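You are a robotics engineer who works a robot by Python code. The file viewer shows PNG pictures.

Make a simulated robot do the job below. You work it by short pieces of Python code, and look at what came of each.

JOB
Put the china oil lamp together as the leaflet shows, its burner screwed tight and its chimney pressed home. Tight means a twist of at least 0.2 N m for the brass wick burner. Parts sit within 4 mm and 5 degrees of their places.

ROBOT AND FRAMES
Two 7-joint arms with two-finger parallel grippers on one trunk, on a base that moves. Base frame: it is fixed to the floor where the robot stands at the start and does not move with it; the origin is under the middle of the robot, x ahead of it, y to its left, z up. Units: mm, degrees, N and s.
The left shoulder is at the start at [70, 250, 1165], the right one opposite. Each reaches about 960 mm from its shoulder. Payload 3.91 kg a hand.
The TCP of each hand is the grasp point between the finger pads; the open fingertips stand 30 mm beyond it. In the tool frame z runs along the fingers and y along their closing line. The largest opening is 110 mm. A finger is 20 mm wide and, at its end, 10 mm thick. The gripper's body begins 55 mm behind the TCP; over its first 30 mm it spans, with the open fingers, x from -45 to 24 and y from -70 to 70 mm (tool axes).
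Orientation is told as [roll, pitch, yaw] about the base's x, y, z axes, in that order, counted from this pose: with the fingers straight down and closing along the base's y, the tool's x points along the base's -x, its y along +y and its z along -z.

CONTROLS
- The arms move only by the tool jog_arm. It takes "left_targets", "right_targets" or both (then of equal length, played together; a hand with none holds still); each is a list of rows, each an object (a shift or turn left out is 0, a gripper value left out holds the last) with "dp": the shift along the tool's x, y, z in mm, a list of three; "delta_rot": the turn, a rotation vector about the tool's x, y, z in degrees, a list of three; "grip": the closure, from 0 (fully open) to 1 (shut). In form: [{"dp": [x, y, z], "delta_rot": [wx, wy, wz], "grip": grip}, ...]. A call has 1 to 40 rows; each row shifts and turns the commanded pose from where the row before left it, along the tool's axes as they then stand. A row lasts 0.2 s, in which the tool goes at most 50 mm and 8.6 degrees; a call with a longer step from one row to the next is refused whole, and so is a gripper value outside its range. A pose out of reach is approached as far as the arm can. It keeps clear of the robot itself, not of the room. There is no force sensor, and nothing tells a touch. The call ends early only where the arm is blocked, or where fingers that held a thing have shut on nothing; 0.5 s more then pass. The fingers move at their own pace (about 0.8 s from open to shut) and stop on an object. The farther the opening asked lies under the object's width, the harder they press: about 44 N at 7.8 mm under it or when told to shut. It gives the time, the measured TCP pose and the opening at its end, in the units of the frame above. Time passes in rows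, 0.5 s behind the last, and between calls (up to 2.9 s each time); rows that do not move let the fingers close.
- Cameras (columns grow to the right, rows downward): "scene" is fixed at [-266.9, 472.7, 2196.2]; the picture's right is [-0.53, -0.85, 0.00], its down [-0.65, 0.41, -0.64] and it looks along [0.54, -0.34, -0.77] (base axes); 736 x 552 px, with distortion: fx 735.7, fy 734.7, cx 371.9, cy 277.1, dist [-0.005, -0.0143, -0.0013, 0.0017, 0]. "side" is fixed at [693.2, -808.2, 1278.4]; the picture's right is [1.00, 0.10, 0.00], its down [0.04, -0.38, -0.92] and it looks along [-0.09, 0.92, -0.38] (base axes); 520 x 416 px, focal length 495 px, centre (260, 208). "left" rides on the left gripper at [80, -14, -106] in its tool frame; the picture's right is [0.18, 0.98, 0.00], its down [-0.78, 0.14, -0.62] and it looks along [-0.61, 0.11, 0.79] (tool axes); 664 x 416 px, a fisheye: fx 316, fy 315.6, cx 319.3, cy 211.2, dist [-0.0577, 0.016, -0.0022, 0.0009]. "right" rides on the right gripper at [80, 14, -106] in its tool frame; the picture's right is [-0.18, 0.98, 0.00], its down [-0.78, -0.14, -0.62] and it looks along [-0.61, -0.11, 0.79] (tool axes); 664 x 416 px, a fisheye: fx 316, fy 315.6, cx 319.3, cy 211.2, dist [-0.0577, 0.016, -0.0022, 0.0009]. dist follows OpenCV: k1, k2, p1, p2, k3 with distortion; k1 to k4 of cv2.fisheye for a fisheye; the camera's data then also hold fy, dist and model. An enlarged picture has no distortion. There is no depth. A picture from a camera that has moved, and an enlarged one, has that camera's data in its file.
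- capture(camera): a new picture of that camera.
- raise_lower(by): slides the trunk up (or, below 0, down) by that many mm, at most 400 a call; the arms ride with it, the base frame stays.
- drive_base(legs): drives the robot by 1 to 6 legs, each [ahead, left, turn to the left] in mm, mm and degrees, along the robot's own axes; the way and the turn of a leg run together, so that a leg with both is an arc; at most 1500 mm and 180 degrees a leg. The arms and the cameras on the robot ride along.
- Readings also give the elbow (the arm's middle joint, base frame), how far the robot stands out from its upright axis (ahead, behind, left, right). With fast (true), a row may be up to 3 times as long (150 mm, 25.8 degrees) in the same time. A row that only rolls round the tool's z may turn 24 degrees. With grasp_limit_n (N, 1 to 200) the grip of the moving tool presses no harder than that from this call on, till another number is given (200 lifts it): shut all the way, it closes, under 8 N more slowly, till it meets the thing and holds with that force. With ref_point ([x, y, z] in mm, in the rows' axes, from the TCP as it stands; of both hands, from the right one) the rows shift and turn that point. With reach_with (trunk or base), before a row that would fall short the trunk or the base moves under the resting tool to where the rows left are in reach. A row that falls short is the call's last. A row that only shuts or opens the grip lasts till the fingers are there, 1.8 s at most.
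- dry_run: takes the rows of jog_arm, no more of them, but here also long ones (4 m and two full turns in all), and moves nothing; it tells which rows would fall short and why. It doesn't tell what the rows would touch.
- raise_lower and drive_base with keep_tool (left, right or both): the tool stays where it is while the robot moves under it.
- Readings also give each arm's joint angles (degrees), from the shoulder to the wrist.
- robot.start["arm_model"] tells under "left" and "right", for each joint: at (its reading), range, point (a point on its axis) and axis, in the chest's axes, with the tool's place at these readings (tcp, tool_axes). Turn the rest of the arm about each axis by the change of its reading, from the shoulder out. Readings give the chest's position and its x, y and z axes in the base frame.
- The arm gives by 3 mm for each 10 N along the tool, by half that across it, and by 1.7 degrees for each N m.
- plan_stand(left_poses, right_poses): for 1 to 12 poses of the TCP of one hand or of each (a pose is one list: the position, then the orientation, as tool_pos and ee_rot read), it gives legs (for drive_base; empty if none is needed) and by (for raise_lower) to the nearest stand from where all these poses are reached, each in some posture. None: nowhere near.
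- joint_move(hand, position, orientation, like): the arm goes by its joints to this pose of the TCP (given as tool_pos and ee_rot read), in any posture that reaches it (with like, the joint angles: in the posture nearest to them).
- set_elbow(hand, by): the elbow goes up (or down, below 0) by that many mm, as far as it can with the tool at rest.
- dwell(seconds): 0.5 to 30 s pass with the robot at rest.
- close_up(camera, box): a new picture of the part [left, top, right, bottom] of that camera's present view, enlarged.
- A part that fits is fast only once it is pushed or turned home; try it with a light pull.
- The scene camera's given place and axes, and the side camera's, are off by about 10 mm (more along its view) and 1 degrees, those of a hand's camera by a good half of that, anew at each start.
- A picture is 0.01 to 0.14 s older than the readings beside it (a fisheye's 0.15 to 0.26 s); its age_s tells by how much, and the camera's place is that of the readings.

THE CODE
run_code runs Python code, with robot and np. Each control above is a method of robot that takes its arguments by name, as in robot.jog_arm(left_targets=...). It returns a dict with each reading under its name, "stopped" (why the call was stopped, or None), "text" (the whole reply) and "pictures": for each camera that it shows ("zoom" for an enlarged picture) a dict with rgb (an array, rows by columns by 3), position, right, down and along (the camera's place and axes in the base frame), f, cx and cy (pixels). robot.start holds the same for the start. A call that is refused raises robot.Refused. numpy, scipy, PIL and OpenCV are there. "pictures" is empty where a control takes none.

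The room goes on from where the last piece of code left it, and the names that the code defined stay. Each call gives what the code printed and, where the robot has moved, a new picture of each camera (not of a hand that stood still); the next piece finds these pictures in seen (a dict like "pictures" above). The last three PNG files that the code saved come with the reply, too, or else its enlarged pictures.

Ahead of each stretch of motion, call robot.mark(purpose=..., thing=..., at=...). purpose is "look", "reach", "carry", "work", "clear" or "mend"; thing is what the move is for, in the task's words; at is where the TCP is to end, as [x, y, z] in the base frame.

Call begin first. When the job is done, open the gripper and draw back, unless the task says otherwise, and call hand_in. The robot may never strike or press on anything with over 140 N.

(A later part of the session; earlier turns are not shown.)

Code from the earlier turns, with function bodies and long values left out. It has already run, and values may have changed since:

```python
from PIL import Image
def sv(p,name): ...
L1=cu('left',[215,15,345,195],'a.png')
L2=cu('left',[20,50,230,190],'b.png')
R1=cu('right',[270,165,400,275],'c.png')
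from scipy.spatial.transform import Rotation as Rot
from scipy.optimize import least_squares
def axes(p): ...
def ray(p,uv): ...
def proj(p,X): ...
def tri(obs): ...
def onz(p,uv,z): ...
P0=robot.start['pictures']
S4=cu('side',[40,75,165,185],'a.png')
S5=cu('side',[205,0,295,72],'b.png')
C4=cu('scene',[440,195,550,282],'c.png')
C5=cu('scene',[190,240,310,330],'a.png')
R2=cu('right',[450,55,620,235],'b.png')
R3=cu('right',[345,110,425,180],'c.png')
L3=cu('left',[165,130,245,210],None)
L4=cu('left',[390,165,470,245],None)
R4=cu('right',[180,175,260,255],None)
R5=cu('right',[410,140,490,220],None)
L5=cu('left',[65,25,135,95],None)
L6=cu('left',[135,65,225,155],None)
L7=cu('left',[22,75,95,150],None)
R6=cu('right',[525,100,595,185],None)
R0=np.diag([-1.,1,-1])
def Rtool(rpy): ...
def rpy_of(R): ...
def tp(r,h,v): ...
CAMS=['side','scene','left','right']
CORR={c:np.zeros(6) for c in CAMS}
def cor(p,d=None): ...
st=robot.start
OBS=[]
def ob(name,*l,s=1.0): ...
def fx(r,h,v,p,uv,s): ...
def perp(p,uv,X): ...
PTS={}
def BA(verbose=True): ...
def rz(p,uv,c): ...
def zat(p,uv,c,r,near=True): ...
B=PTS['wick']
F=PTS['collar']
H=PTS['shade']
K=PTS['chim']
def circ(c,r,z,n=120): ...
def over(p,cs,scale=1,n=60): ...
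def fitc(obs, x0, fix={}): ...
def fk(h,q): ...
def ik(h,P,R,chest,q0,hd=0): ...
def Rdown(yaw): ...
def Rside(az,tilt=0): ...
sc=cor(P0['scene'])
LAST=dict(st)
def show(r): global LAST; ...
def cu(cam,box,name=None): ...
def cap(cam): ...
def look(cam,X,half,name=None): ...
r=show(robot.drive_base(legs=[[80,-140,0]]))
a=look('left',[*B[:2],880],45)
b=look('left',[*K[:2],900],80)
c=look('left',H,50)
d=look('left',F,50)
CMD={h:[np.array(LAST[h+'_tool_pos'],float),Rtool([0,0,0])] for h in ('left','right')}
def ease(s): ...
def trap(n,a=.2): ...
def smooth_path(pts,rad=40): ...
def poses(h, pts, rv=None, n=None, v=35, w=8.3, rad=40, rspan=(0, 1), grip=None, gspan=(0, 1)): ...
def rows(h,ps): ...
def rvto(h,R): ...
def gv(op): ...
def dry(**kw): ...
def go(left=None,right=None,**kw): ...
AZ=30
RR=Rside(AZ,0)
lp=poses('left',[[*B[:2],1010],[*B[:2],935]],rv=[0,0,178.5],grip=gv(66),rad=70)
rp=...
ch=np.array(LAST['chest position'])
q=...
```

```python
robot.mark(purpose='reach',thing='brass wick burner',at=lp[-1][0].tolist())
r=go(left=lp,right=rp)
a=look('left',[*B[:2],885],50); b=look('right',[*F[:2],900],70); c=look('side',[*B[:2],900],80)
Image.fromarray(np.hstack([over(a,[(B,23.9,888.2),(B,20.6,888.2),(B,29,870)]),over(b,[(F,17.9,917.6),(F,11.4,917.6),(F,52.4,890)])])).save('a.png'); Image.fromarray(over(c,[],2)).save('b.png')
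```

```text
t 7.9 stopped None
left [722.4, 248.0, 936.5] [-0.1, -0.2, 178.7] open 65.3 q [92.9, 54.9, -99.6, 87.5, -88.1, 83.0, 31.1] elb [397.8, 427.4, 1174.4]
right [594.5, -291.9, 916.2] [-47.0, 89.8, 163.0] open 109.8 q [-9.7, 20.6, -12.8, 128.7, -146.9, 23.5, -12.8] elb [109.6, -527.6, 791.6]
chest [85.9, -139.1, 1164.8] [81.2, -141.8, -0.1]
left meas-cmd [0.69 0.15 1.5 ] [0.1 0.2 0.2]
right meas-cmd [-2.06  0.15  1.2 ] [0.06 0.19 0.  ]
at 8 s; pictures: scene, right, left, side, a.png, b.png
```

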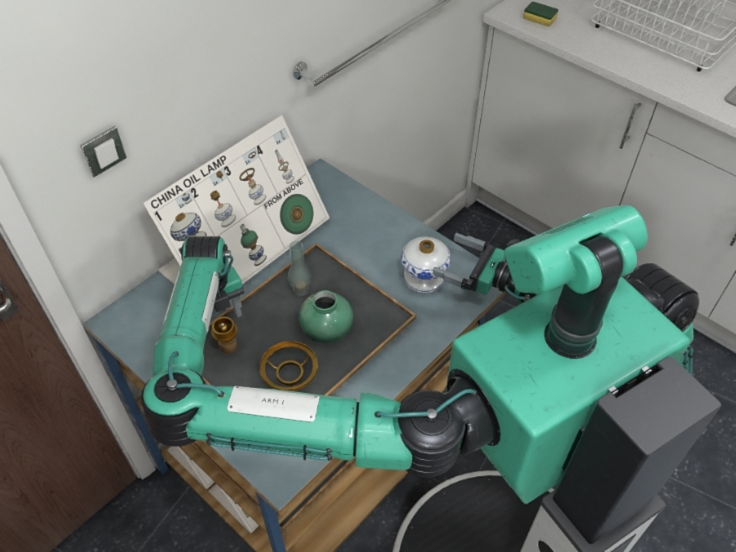

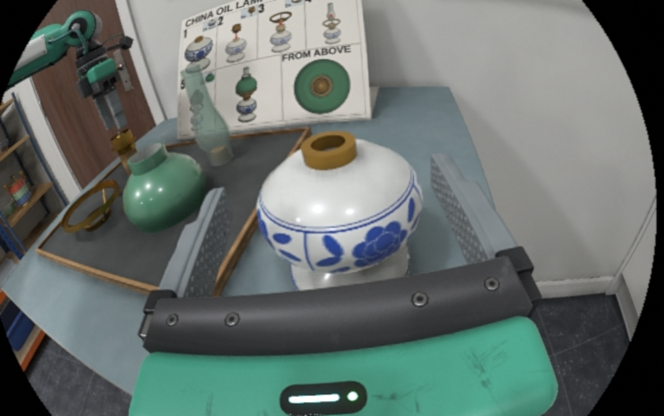

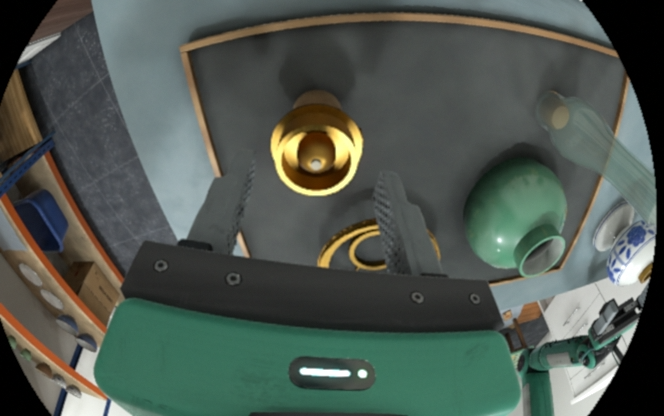

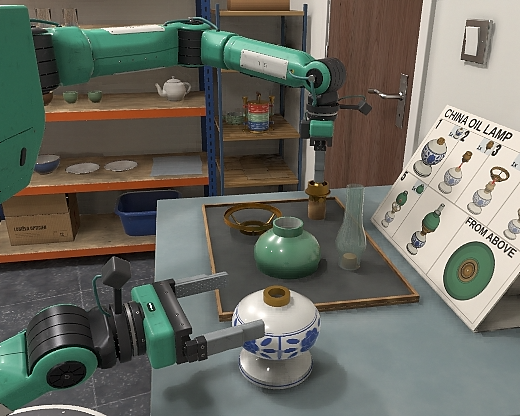

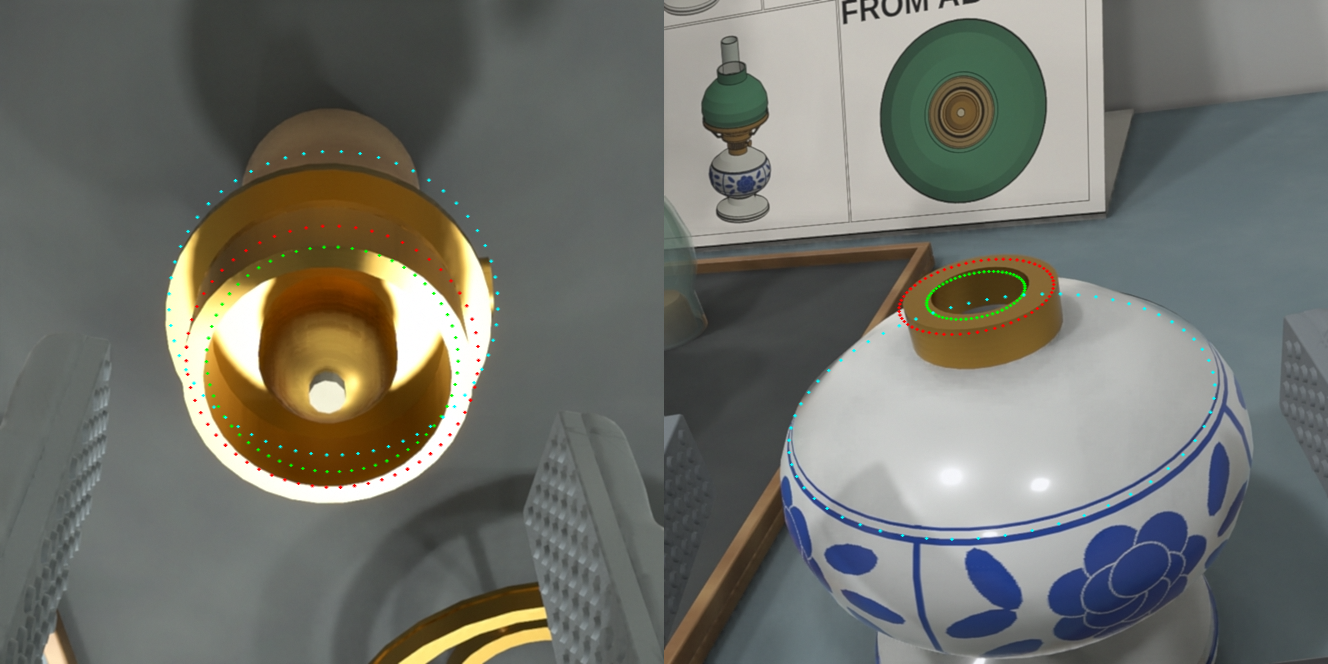

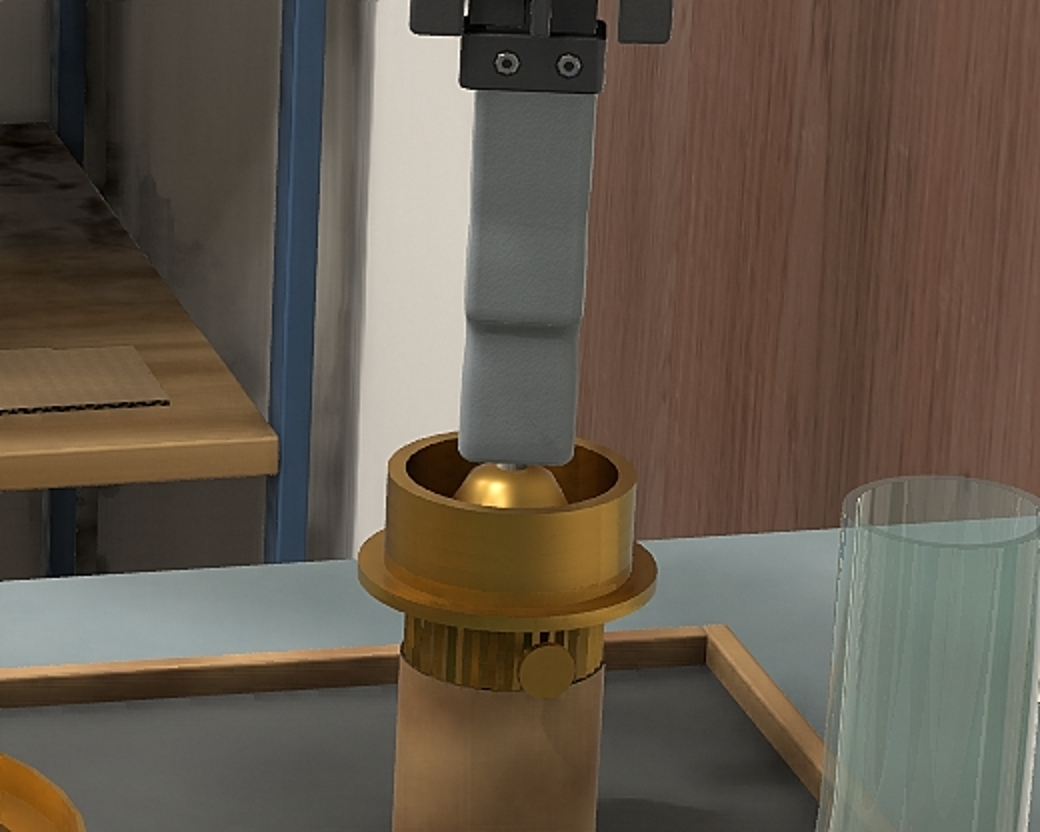

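```python
print(proj(cor(c),tp(LAST,'left',[0,65.3/2+8,30]))*2, proj(cor(c),[*B[:2],888.2])*2, proj(cor(a),B), proj(cor(a),[tp(LAST,'left',[10,-32.65,30]),tp(LAST,'left',[10,32.65,30]),tp(LAST,'left',[-10,32.65,30])]))
print(a['position'],tp(LAST,'left',[80,-14,-106]), axes(a)@Rtool(LAST['left_ee_rot']))
print(L1['position'],tp(st,'left',[80,-14,-106]), axes(L1)@Rtool(st['left_ee_rot']))
La,Rb,Sc=a,b,c
ob('wick',(La,(327,396)),s=.5); ob('collar',(Rb,(980-664,292)),s=.6); ob('t3',(Rb,(921-664,247)),s=1.2)
fx(LAST,'left',[0,65.3/2+7,30],Sc,(517/2,463/2),.8)
fx(LAST,'left',[10,-32.65,30],La,(110,337),.4);fx(LAST,'left',[10,32.65,30],La,(561,410),.4);fx(LAST,'left',[-10,32.65,30],La,(523,513),.4)
BA()
d=look('side',tp(LAST,'right',[0,0,30]),70); e=look('left',[*H],60); f=look('right',[*K[:2],900],100)
Image.fromarray(over(d,[],2)).save('a.png'); Image.fromarray(np.hstack([over(e,[(H,28,891)]),over(f,[(K,16,966),(K,20,806)])])).save('b.png')
print(proj(cor(d),[tp(LAST,'right',[s,t,30]) for s in (10,-10) for t in (55,-55)])*2)
```

```text
[[516.77 456.96]] [[511.93 473.99]] [[331.48 381.75]] [[115.15 327.79]
 [558.33 398.44]
 [521.15 506.49]]
[ 803.   260.2 1042. ] [ 803.06  259.99 1042.24] [[ 0.18  0.98  0.  ]
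 [-0.77  0.14 -0.62]
 [-0.61  0.11  0.79]]
[ 483.   224.5 1288. ] [ 483.99  224.9  1288.64] [[ 0.18  0.98 -0.  ]
 [-0.78  0.14 -0.62]
 [-0.61  0.11  0.79]]
side [ 1.72  3.84 -4.18 -0.68 -0.14 -0.35] [1.71 1.43 1.52 0.09 0.1  0.1 ]
scene [-3.73 -3.46 -5.7   0.18 -0.21 -0.37] [3.37 2.74 1.8  0.1  0.12 0.08]
left [ 2.06 -1.01 -8.51 -0.25 -0.33  0.03] [0.36 0.38 0.52 0.11 0.09 0.07]
right [-5.79 -6.72 -6.71 -0.2   0.13  0.37] [0.39 0.41 0.58 0.1  0.09 0.1 ]
chim [782.11  26.59 966.48] [0.81 0.9  0.88] [('si', 0.0), ('sc', 0.0)]
collar [ 662.19 -255.03  917.67] [0.64 0.44 0.57] [('si', 0.4), ('sc', 0.1), ('ri', 0.3), ('le', 0.1), ('ri', 0.3)]
ringin [581.59 162.57 818.46] [0.64 0.64 0.85] [('si', 2.0), ('sc', 1.0), ('le', 0.6), ('ri', 1.7)]
shade [663.97  22.3  891.24] [0.68 0.68 0.82] [('si', 0.1), ('sc', 0.2), ('le', 0.2)]
t1 [ 570.94 -159.81  812.17] [0.57 0.47 0.7 ] [('si', 0.7), ('sc', 0.5), ('ri', 0.7), ('le', 0.4)]
t2 [451.81 271.8  812.77] [0.78 0.83 0.96] [('si', 0.6), ('sc', 0.6), ('ri', 1.2)]
t3 [885.91 -74.48 813.49] [0.97 0.85 0.92] [('si', 0.4), ('sc', 0.4), ('ri', 1.7)]
t4 [767.67 358.04 813.53] [0.88 1.08 1.13] [('si', 0.3), ('le', 0.3)]
tc [ 535.68 -436.69  798.89] [2.4  3.73 4.73] [('sc', 1.1), ('ri', 2.7), ('le', 1.9)]
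wick [721.03 247.82 894.23] [0.44 0.41 0.59] [('si', 0.6), ('sc', 0.3), ('le', 0.4), ('ri', 0.2), ('le', 0.8)]
[('si', [0.6, -0.1]), ('si', [0.6, 0.5]), ('si', [-0.6, -0.0]), ('si', [-0.5, -0.4]), ('sc', [-1.8, 0.2]), ('sc', [0.2, 0.7]), ('sc', [-0.0, -0.6]), ('sc', [1.8, -0.1]), ('sc', [-0.1, 0.9]), ('le', [0.0, -0.1]), ('le', [0.1, -1.0]), ('le', [-0.0, -0.3]), ('le', [0.2, -0.9]), ('ri', [-0.2, 0.4]), ('ri', [-0.4, -0.2]), ('ri', [0.2, 0.2]), ('ri', [0.1, -0.1]), ('si', [-0.1, 0.8]), ('le', [-0.6, 0.8]), ('le', [0.4, 1.1]), ('le', [0.3, 0.4])]
cost 43.321287687820416
[[654.52 545.23]
 [399.59 205.86]
 [653.42 652.51]
 [401.54 302.68]]
at 8 s; pictures: a.png, b.png
```

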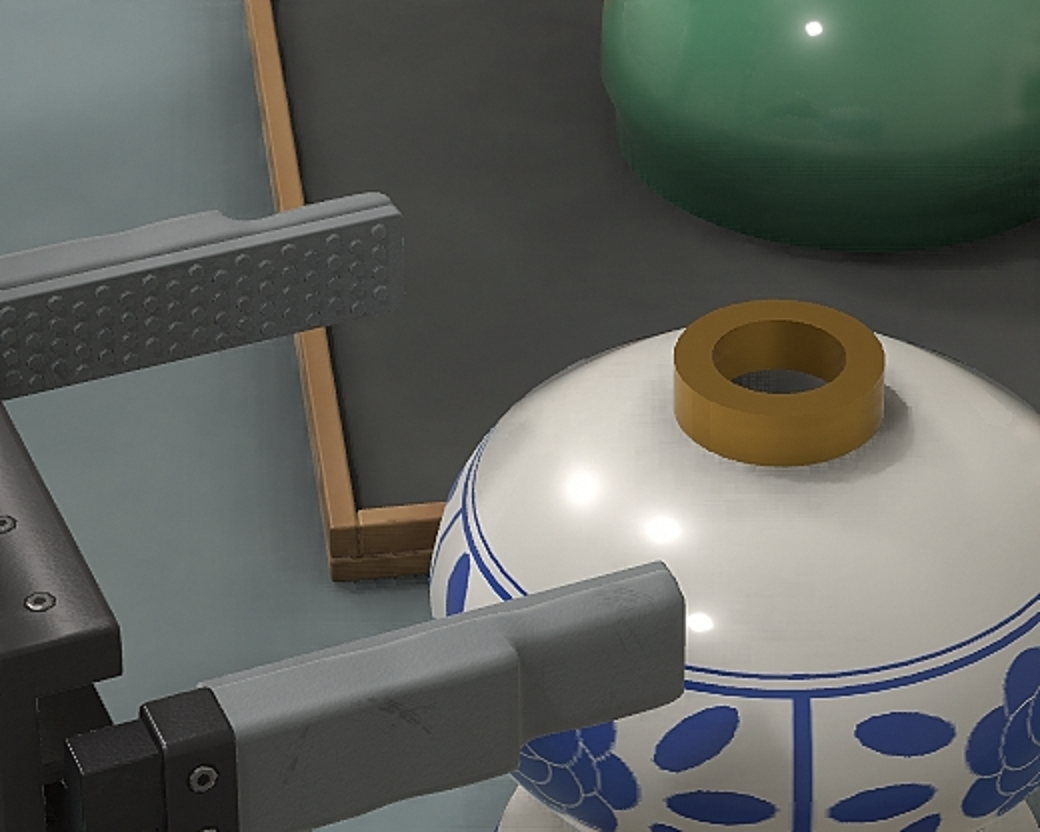

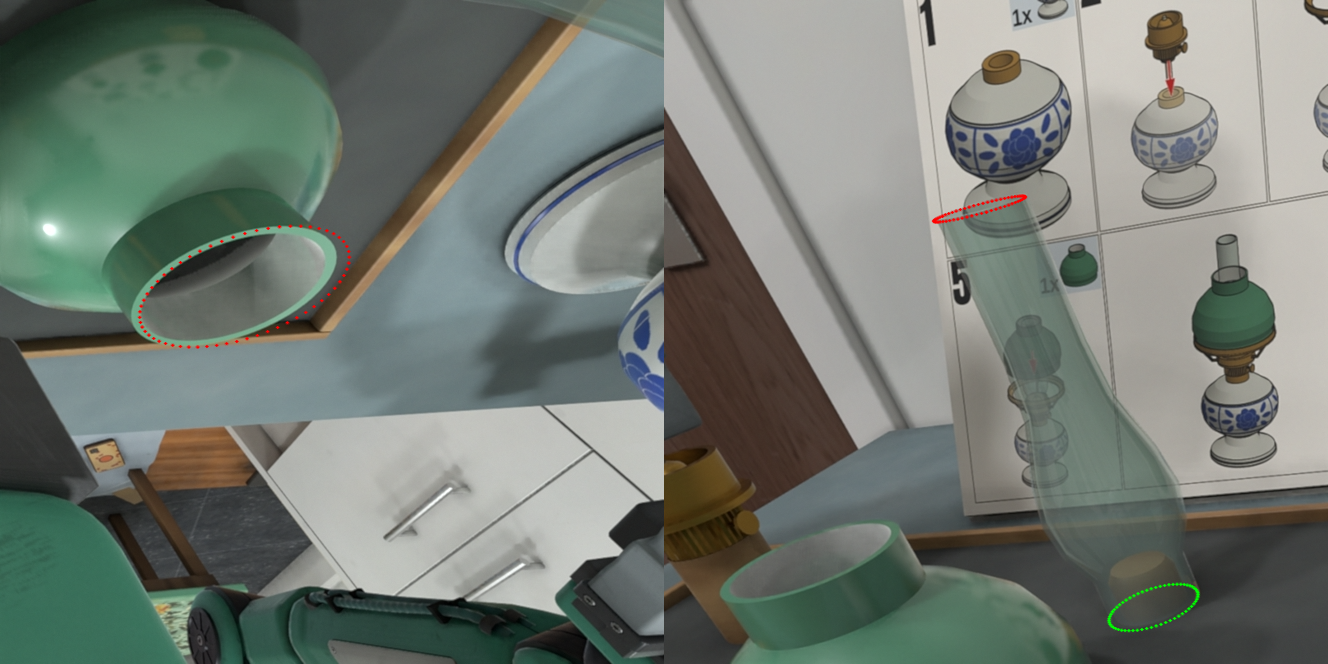

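```python
def orth(A): U,_,Vt=np.linalg.svd(A); return U@Vt
al=np.array([-.6052,.1102,.7884]); rt=np.array([.1791,.9838,0])
MNT={'left':(np.array([80,-14,-106.]),orth(np.array([rt,np.cross(al,rt),al])))}
al=al*[1,-1,1]; rt=rt*[-1,1,1]; MNT['right']=(np.array([80,14,-106.]),orth(np.array([rt,np.cross(al,rt),al])))
def toolpose(r,h,p):
    R1_=Rtool(r[h+'_ee_rot']); R2_=orth(axes(p)).T@MNT[h][1]; R=orth(R1_+R2_)
    return (np.array(r[h+'_tool_pos'])+p['position']-R@MNT[h][0])/2,R
def place(p,T):
    q=dict(p);h=p['cam'];q['position']=T[0]+T[1]@MNT[h][0];q['right'],q['down'],q['along']=MNT[h][1]@T[1].T;return q
I3=(np.zeros(3),np.eye(3))
STN={'L0':toolpose(st,'left',L1),'R0':toolpose(st,'right',R1),'L2':toolpose(LAST,'left',La),'R2':toolpose(LAST,'right',Rb)}
for p in (L1,L2,L3,L4,L5,L6,L7): p['stn']='L0'
for p in (R1,R2,R3,R4,R5,R6,P0['right']): p['stn']='R0'
La['stn']=e['stn']='L2';Rb['stn']=f['stn']='R2'
ob('shade',(e,(232,287)),s=1.2);ob('t1',(e,(321,318)),s=1.5);ob('shade',(f,(812-664,564)),s=1.2);ob('chim',(f,(981-664,208)),s=1)
OBS=[o for o in OBS if o[0]!='ringin']
FIX=[]
def fx(s,v,p,uv,sg): FIX.append((s,np.array(v,float),p,uv,sg))
fx('R0',[0,-62,30],S4,(203,381),1.);fx('R0',[0,55,30],S4,(342,273),.5)
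fx('L0',[0,-62,30],S5,(224,383),.7);fx('L0',[-10,55,30],S5,(293,342),.6)
fx('R0',[10,55,30],C4,(176,508),1.2);fx('R0',[-10,-55,30],C4,(419,333),.8);fx('R0',[10,-55,30],C4,(457,368),.8)
fx('L0',[10,-55,30],C5,(503,298),1);fx('L0',[10,55,30],C5,(160,455),.8)
fx('L0',[10,-54.95,30],L3,(433,182),.25);fx('L0',[-10,-54.95,30],L3,(444,400),.4)
fx('L0',[10,54.95,30],L4,(886-664,130),.25);fx('L0',[-10,54.95,30],L4,(796-664,332),.25)
fx('R0',[10,-54.9,30],R4,(386,123),.25);fx('R0',[-10,-54.9,30],R4,(479,327),.25)
fx('R0',[10,54.9,30],R5,(828-664,178),.25);fx('R0',[-10,54.9,30],R5,(814-664,392),.4)
fx('L2',[0,65.3/2+7,30],Sc,(517/2,463/2),.6)
fx('L2',[10,-32.65,30],La,(110,337),.25);fx('L2',[10,32.65,30],La,(561,410),.25);fx('L2',[-10,32.65,30],La,(523,513),.3)
fx('R2',[10,-54.9,30],d,(402/2,211/2),.5);fx('R2',[-10,-54.9,30],d,(403/2,309/2),.7)
def BA():
    names=sorted({o[0] for o in OBS}); sn=sorted(STN); k0=24+6*len(sn)
    x0=np.concatenate([CORR[c] for c in CAMS]+[np.zeros(6*len(sn))]+[tri([(cor(p),uv) for n,p,uv,s in OBS if n==m])[0] for m in names])
    def res(x):
        cs={c:x[6*i:6*i+6] for i,c in enumerate(CAMS)};ps={n:x[k0+3*i:k0+3+3*i] for i,n in enumerate(names)}
        T={s:(STN[s][0]+x[24+6*i:27+6*i],Rot.from_rotvec(np.radians(x[27+6*i:30+6*i])).as_matrix()@STN[s][1]) for i,s in enumerate(sn)}
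        cam=lambda p:cor(place(p,T[p['stn']]) if 'stn' in p else p,cs[p['cam']])
        r=[]
        for n,p,uv,s in OBS: r+=list(perp(cam(p),uv,ps[n])/s)
        for s_,v,p,uv,s in FIX: r+=list(perp(cam(p),uv,T[s_][0]+T[s_][1]@v)/s)
        for c in CAMS: r+=list(cs[c]/((1 if c in('side','scene') else .55)*np.array([7,7,12,.7,.7,.7])))
        r+=list(x[24:k0]/np.tile([.5,.5,.5,.12,.12,.12],len(sn)))
        return np.array(r)
    so=least_squares(res,x0);x=so.x;cov=np.sqrt(np.diag(np.linalg.inv(so.jac.T@so.jac)))
    for i,c in enumerate(CAMS): CORR[c]=x[6*i:6*i+6]; print(c,CORR[c],cov[6*i:6*i+6])
    for i,s in enumerate(sn): print(s,STN[s][0]+x[24+6*i:27+6*i],x[24+6*i:30+6*i])
    for i,n in enumerate(names): PTS[n]=x[k0+3*i:k0+3+3*i]; print(n,PTS[n],cov[k0+3*i:k0+3+3*i])
    print('cost',so.cost,len(so.fun)-len(x),np.abs(so.fun).max())
BA()
qa=place(La,I3); o,dd=ray(cor(qa),(327,396)); print([o+dd*(z-o[2])/dd[2] for z in (41,42,43)])
```

```text
side [ 1.11  3.09 -3.13 -0.71 -0.1  -0.36] [1.49 1.45 1.57 0.09 0.1  0.1 ]
scene [-1.5  -4.56 -4.12  0.13 -0.3  -0.36] [3.32 2.97 2.13 0.11 0.12 0.08]
left [ 1.24 -2.18 -8.27 -0.46 -0.21  0.25] [0.4  0.45 0.36 0.15 0.12 0.09]
right [-4.33 -6.65 -6.06 -0.14  0.    0.23] [0.43 0.41 0.41 0.13 0.12 0.1 ]
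L0 [ 563.13  238.64 1182.46] [-0.22 -0.06  0.25 -0.11  0.05  0.01]
L2 [722.39 247.78 936.37] [ 0.09 -0.37 -0.06 -0.13  0.06 -0.06]
R0 [ 443.33 -232.17 1116.33] [ 0.12  0.08 -0.18  0.06 -0.07 -0.01]
R2 [ 594.84 -292.38  916.31] [-0.01  0.37 -0.02  0.08 -0.02  0.05]
chim [781.81  27.23 966.34] [0.77 0.88 0.79]
collar [ 661.94 -254.28  917.42] [0.62 0.55 0.62]
shade [663.74  22.86 891.02] [0.61 0.67 0.7 ]
t1 [ 570.97 -159.14  811.78] [0.57 0.56 0.67]
t2 [451.98 271.97 812.7 ] [0.83 0.91 1.01]
t3 [885.65 -73.4  813.46] [0.96 0.9  0.99]
t4 [767.99 358.15 813.83] [0.95 1.08 1.16]
tc [ 535.92 -436.1   797.81] [2.41 3.76 4.73]
wick [721.31 247.84 894.01] [0.56 0.52 0.65]
cost 38.37533177884199 87 2.086522401931991
[array([-0.35, -0.29, 41.  ]), array([-0.92, -0.2 , 42.  ]), array([-1.49, -0.11, 43.  ])]
at 8 s; pictures: none, as the robot has not moved
```

```python
B=PTS['wick'];F=PTS['collar'];H=PTS['shade'];K=PTS['chim']
tgtR=CMD['right'][0]+np.array([*F[:2],899.0])-18*RR[:,2]-np.array([594.84,-292.38,916.31])
lp=poses('left',[CMD['left'][0]+[-1.1,.15,-33.5]],n=6)
rp=poses('right',[tgtR+[0,0,6]-10*RR[:,2],tgtR],n=6,rad=15)
lp.append([*lp[-1][:2],1.0]); rp.append([*rp[-1][:2],1.0])
robot.mark(purpose='reach',thing='brass wick burner',at=lp[-1][0].tolist())
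r=go(left=lp,right=rp,grasp_limit_n=18)
a=look('left',[*B[:2],885],45); b=look('right',[*F[:2],910],50); c=look('side',[*B[:2],880],80); d=look('side',[*F[:2],890],80)
Image.fromarray(np.hstack([over(place(a,(np.zeros(3),R0)),[((0,0),23.9,-13.8),((0,0),20.6,-13.8),((0,0),29,-31.8)]),over(b,[(F,17.9,917.5),(F,11.4,917.5),(F,52.4,890)])])).save('a.png'); Image.fromarray(np.hstack([over(c,[],1.5),over(d,[(F,17.9,917.5),(F,52.4,890)],1.5)])).save('b.png')
```

```text
t 10.8 stopped None
left [720.3, 248.6, 904.4] [0.2, -0.2, 178.7] open 46.1 q [90.1, 54.7, -100.4, 87.1, -89.2, 79.6, 31.0] elb [398.6, 423.2, 1160.6]
right [648.1, -263.2, 899.2] [23.2, 89.7, -127.0] open 105.5 q [-2.5, 14.1, -15.1, 119.7, -145.9, 24.2, -18.5] elb [153.9, -481.5, 775.5]
chest [86.3, -139.1, 1165.0] [81.2, -141.9, -0.1]
left meas-cmd [-0.31  0.6   2.9 ] [-0.2  0.2  0.2]
right meas-cmd [ 0.03 -0.25  1.51] [-0.24  0.18 -0.2 ]
at 11 s; pictures: scene, right, left, side, a.png, b.png
```

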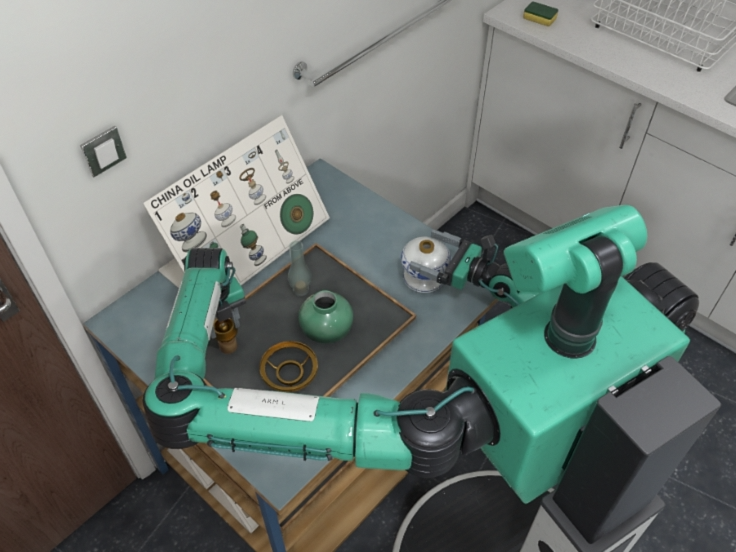

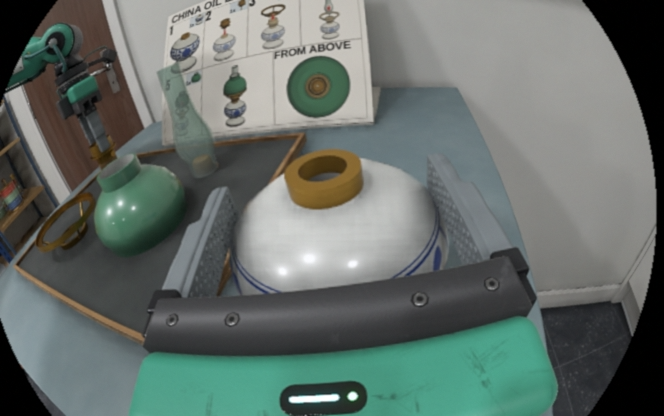

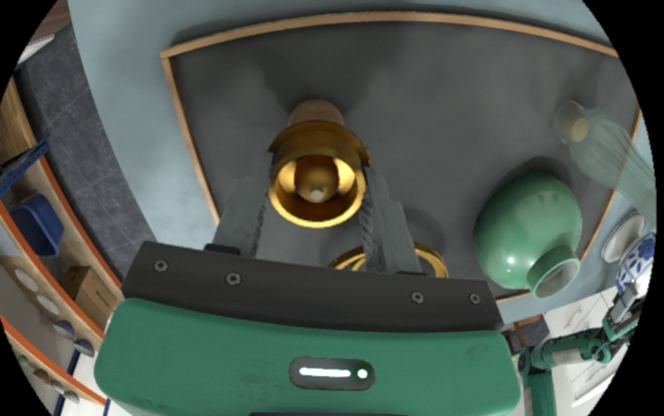

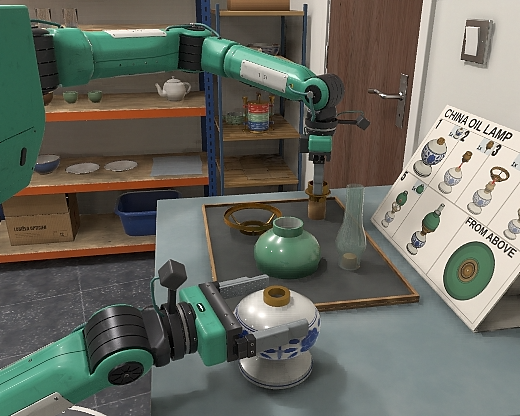

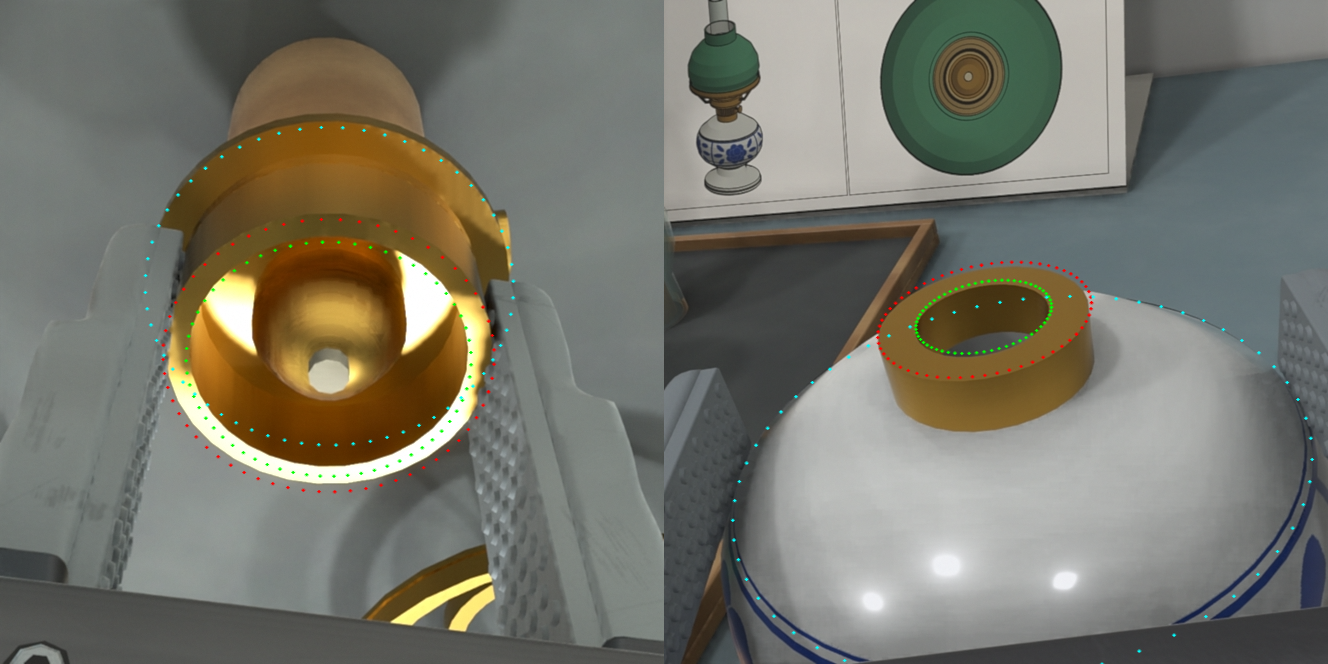

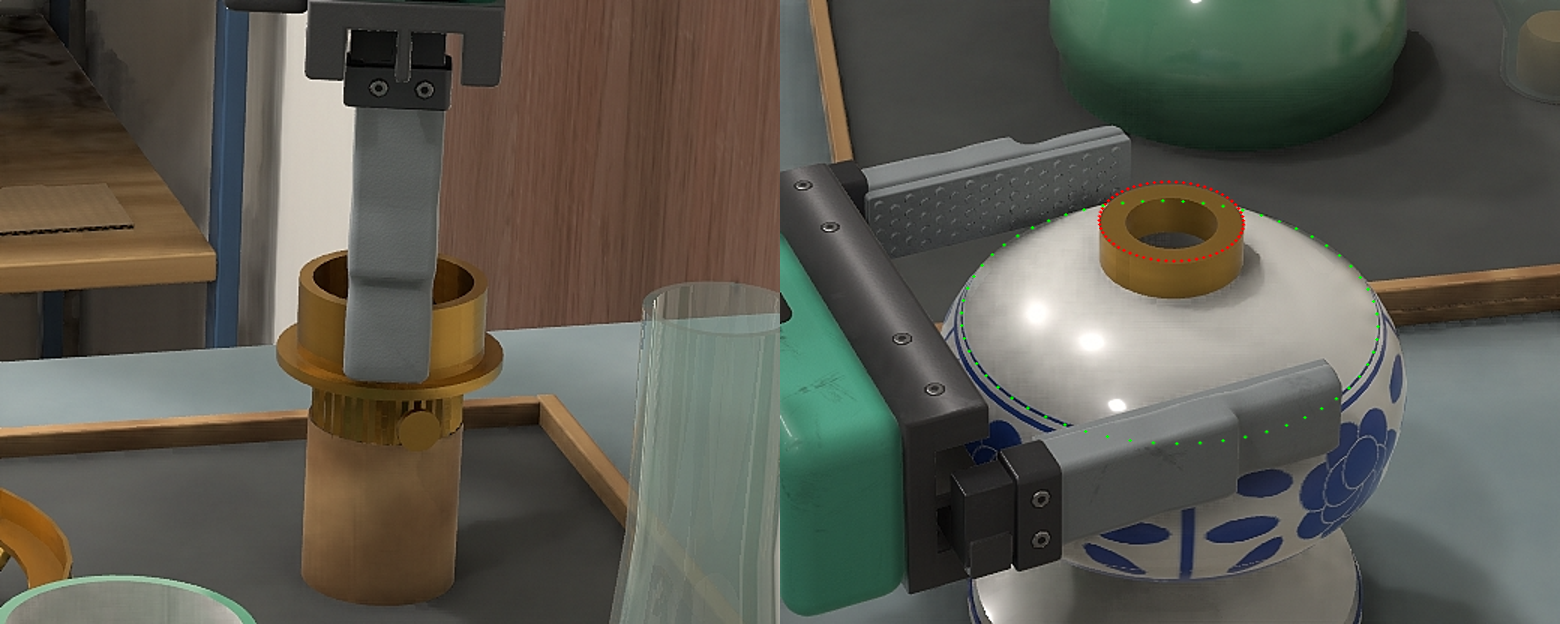

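```python
Fd0=d
P=CMD['left'][0]
lp=poses('left',[[P[0],P[1],1030],[F[0],F[1],1050],[F[0],F[1],1026]],rv=[0,0,88],rad=[70,22],v=42,rspan=(.12,1))
print(len(lp)); print(np.array([p[0] for p in lp])); dry(left=lp)
robot.mark(purpose='carry',thing='brass wick burner',at=lp[-1][0].tolist())
r=go(left=lp)
b=look('right',[*F[:2],955],60); d=look('side',[*F[:2],960],60); s=look('scene',[*F[:2],960],90)
Image.fromarray(over(b,[(F,17.9,917.5),(F,11.4,917.5)])).save('a.png'); Image.fromarray(over(d,[(F,17.9,917.5)],2)).save('b.png'); sv(s,'c.png')
```

```text
18
[[ 720.61  248.    913.22]
 [ 720.61  248.    936.2 ]
 [ 720.55  247.51  970.44]
 [ 719.05  234.64 1008.27]
 [ 715.15  201.29 1029.58]
 [ 710.48  161.27 1033.45]
 [ 705.78  121.01 1035.06]
 [ 701.07   80.75 1036.66]
 [ 696.37   40.49 1038.26]
 [ 691.67    0.24 1039.87]
 [ 686.96  -40.02 1041.47]
 [ 682.26  -80.28 1043.07]
 [ 677.56 -120.53 1044.67]
 [ 672.86 -160.79 1046.28]
 [ 668.16 -201.03 1047.88]
 [ 664.19 -235.02 1049.11]
 [ 662.1  -252.87 1037.57]
 [ 661.94 -254.28 1026.  ]]
every row is in reach
t 15.4 stopped None
left [661.7, -254.9, 1028.5] [0.0, 0.1, -93.5] open 46.0 q [101.6, 0.9, -97.2, 77.3, -77.3, 85.8, 161.7] elb [543.9, 97.2, 1243.3]
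right [647.8, -263.2, 899.4] [150.7, 90.0, 0.5] open 105.2 q [-2.5, 14.1, -15.2, 119.7, -145.9, 24.0, -18.6] elb [154.1, -480.5, 775.1]
chest [85.7, -139.2, 1164.7] [81.2, -141.9, -0.1]
left meas-cmd [-0.24 -0.62  2.5 ] [ 0.1  -0.01  0.  ]
at 15 s; pictures: scene, right, left, side, a.png, b.png, c.png
```

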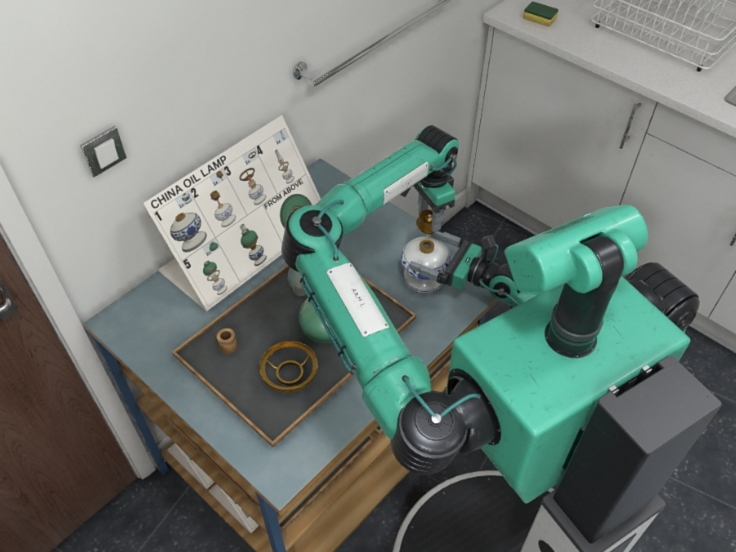

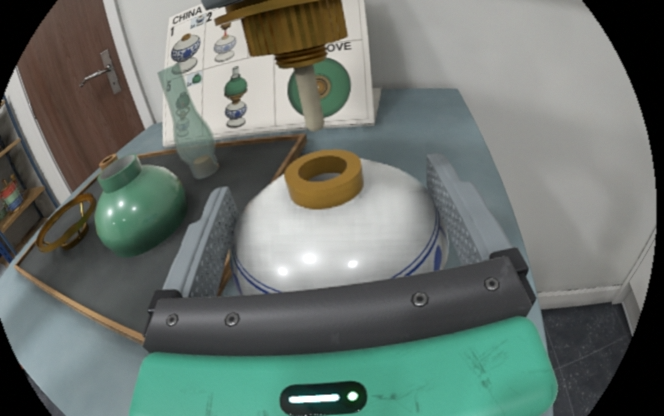

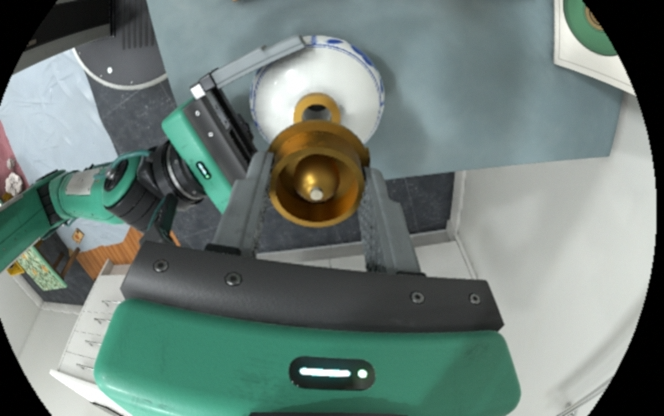

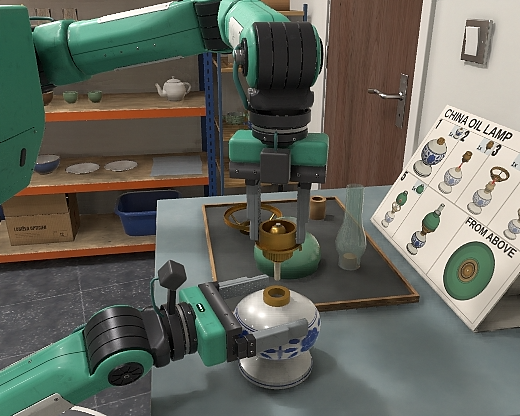

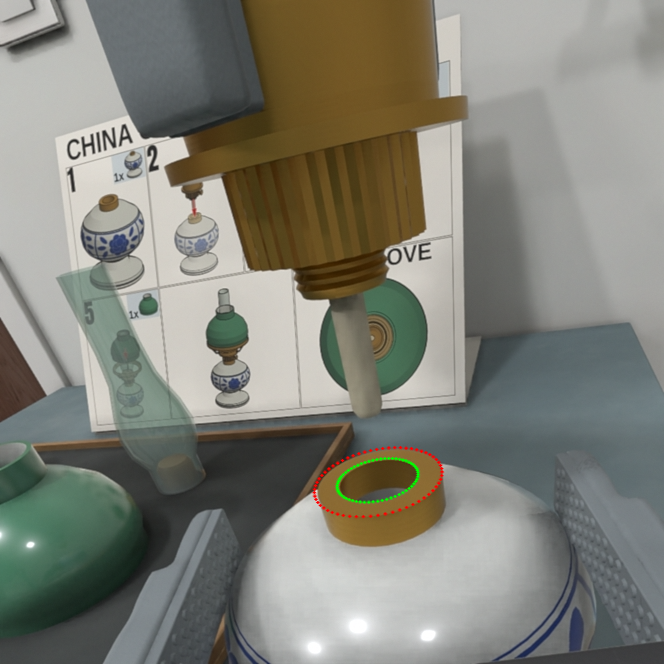

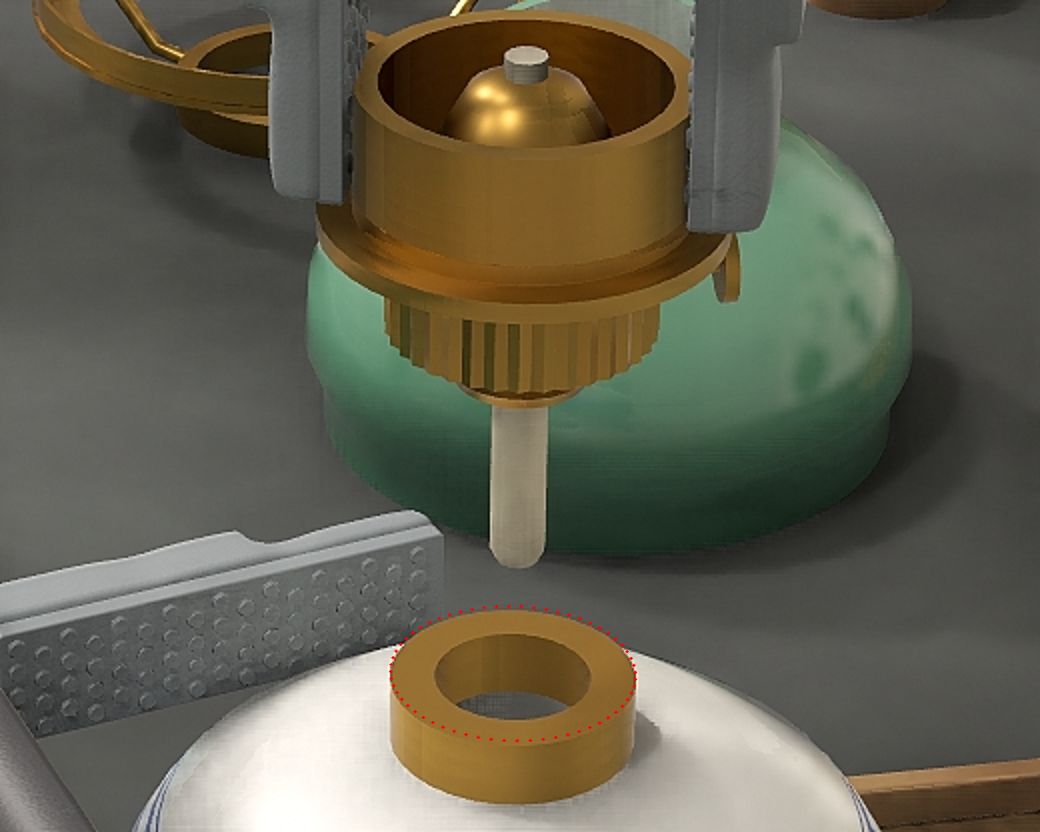

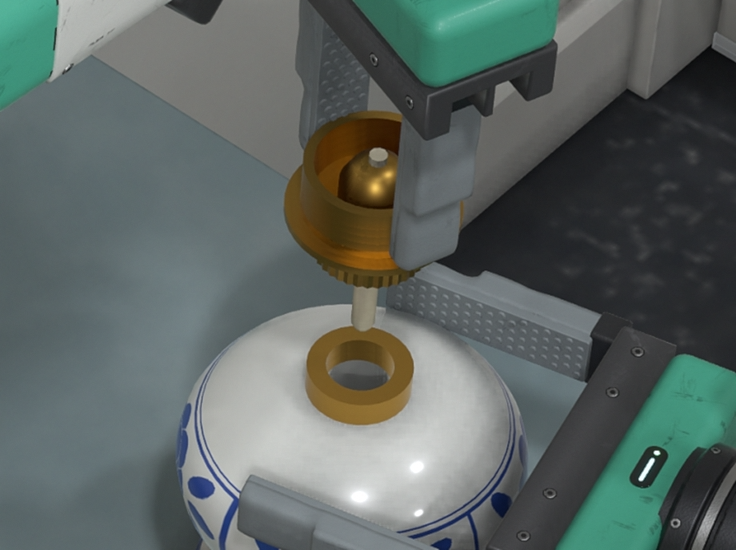

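```python
RT=toolpose(LAST,'right',b); RT=((RT[0]+np.array([648.1,-263.2,899.2]))/2,orth(RT[1]+Rtool([23.2,89.7,-127.0])))
def lookR(X,half,name=None): return place(look('right',X,half,name),RT)
def axis2(obs):
    A=[];bb=[];info=[]
    for p,l,r_ in obs:
        q=cor(p);o,d1=ray(q,l);_,d2=ray(q,r_);d1=d1[:2]/np.linalg.norm(d1[:2]);d2=d2[:2]/np.linalg.norm(d2[:2]);m=d1+d2;m/=np.linalg.norm(m)
        n=np.array([-m[1],m[0]]);A.append(n);bb.append(n@o[:2]);info.append((o,abs(n@d1)))
    c=np.linalg.lstsq(np.array(A),np.array(bb),rcond=None)[0]
    return c,[round(float(np.linalg.norm(c-o[:2])*s),2) for o,s in info],(np.array(A)@c-bb).round(2)
b=place(b,RT)
b1=lookR([*F[:2],965],22); b2=lookR([*F[:2],922],22)
Image.fromarray(np.hstack([over(b1,[(F,10.5,966),(F,20,975)]),over(b2,[(F,17.9,917.4),(F,11.4,917.4),(F,4,940)])])).save('a.png')
```

```text
at 15 s; pictures: a.png
```

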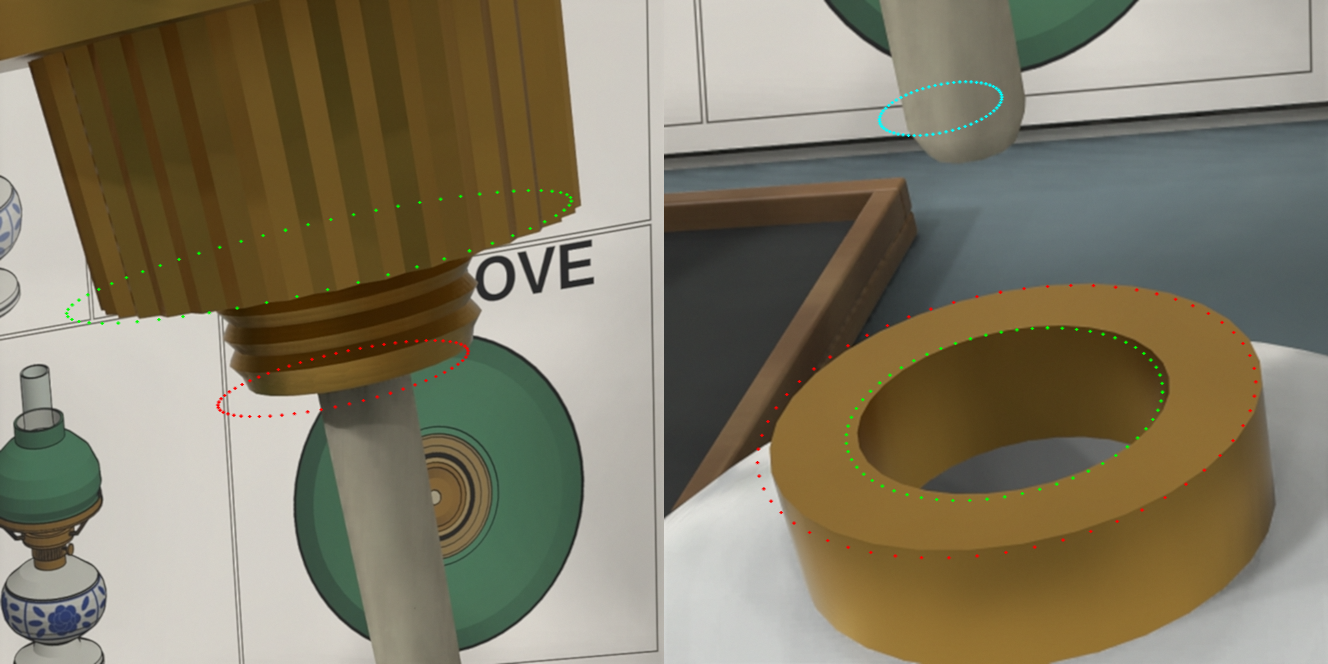

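```python
h2=lambda u,v:(u/2-.25,v/2-.25)
cF=axis2([(b2,(771-664,462),(1260-664,368)),(d,h2(391,675),h2(636,680))]);print('collar',cF)
print('bore',axis2([(b2,(858-664,440),(1169-664,384)),(d,h2(435,675),h2(591,678))]))
cS=axis2([(b1,(230,361),(481,311)),(d,h2(491,420),h2(548,421))]);print('stub',cS)
print('wick top',axis2([(b1,(324,410),(414,393)),(d,h2(491,420),h2(548,421))]))
print('wick end',axis2([(b2,(903-664,105),(1023-664,85)),(d,h2(490,535),h2(546,536))]))
print('cup',axis2([(b,(166,168),(468,100)),(d,h2(355,110),h2(693,115))]))
print('z stub bottom',zat(b1,(365,386),cS[0],9.5),'knurl bottom',zat(b1,(345,286),cS[0],19.5),'crests',[rz(b1,uv,cS[0]) for uv in ((223,336),(230,361),(476,284),(481,311))],'collar',zat(b2,(1033-664,540),cF[0],17.8))
print(fitc([(b2,[(771-664,462),(1260-664,368),(950-664,550),(1090-664,284),(1150-664,497),(880-664,331),(820-664,523),(1210-664,305)]),(d,[h2(391,675),h2(636,680),h2(513,609),h2(513,743)])],[*F,17.8]))
```

```text
collar (array([ 662.05, -255.13]), [17.5, 17.89], array([ 0., -0.]))
bore (array([ 661.99, -255.11]), [11.15, 11.39], array([-0., -0.]))
stub (array([ 662.19, -256.19]), [10.25, 4.05], array([0., 0.]))
wick top (array([ 662.2 , -256.27]), [3.78, 4.05], array([-0.,  0.]))
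wick end (array([ 662.32, -255.96]), [3.86, 4.03], array([ 0., -0.]))
cup (array([ 661.89, -256.68]), [27.99, 23.25], array([-0.,  0.]))
z stub bottom [ 654.4 -261.6  966.9] knurl bottom [ 646.1 -267.2  975. ] crests [(10.3, 971.0), (10.2, 969.2), (10.2, 970.7), (10.2, 968.7)] collar [ 647.2 -265.   918.1]
(array([ 662.17, -255.07,  917.75,   17.64]), 0.19806526541282346)
at 15 s; pictures: none, as the robot has not moved
```

```python
F=np.array([662.05,-255.1,917.9])
P=CMD['left'][0]
lp=poses('left',[P+[-.15,1.1,-20],P+[-.15,1.1,-50]],v=12,rad=5)
robot.mark(purpose='carry',thing='brass wick burner',at=lp[-1][0].tolist())
r=go(left=lp)
def views(z=928,half=26,marks=[]):
    global vb,vd
    vb=lookR([*F[:2],z],half); vd=look('side',[*F[:2],z],48)
    Image.fromarray(np.hstack([over(vb,marks),over(vd,marks,664/416)[:664]])).save('a.png')
views(marks=[(F,17.65,917.9)])
```

```text
t 16.7 stopped None
left [662.2, -252.9, 977.3] [0.0, 0.1, -93.5] open 46.0 q [98.0, 1.0, -99.9, 78.0, -80.3, 82.3, 162.2] elb [546.8, 97.8, 1214.3]
right [647.6, -263.3, 899.4] [131.5, 89.8, -18.4] open 104.9 q [-2.4, 14.3, -15.3, 119.7, -145.7, 23.9, -18.6] elb [154.7, -481.6, 774.1]
chest [85.6, -139.3, 1164.8] [81.2, -141.9, -0.1]
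left meas-cmd [0.41 0.28 1.3 ] [ 0.1  -0.01  0.  ]
at 17 s; pictures: scene, right, left, side, a.png
```

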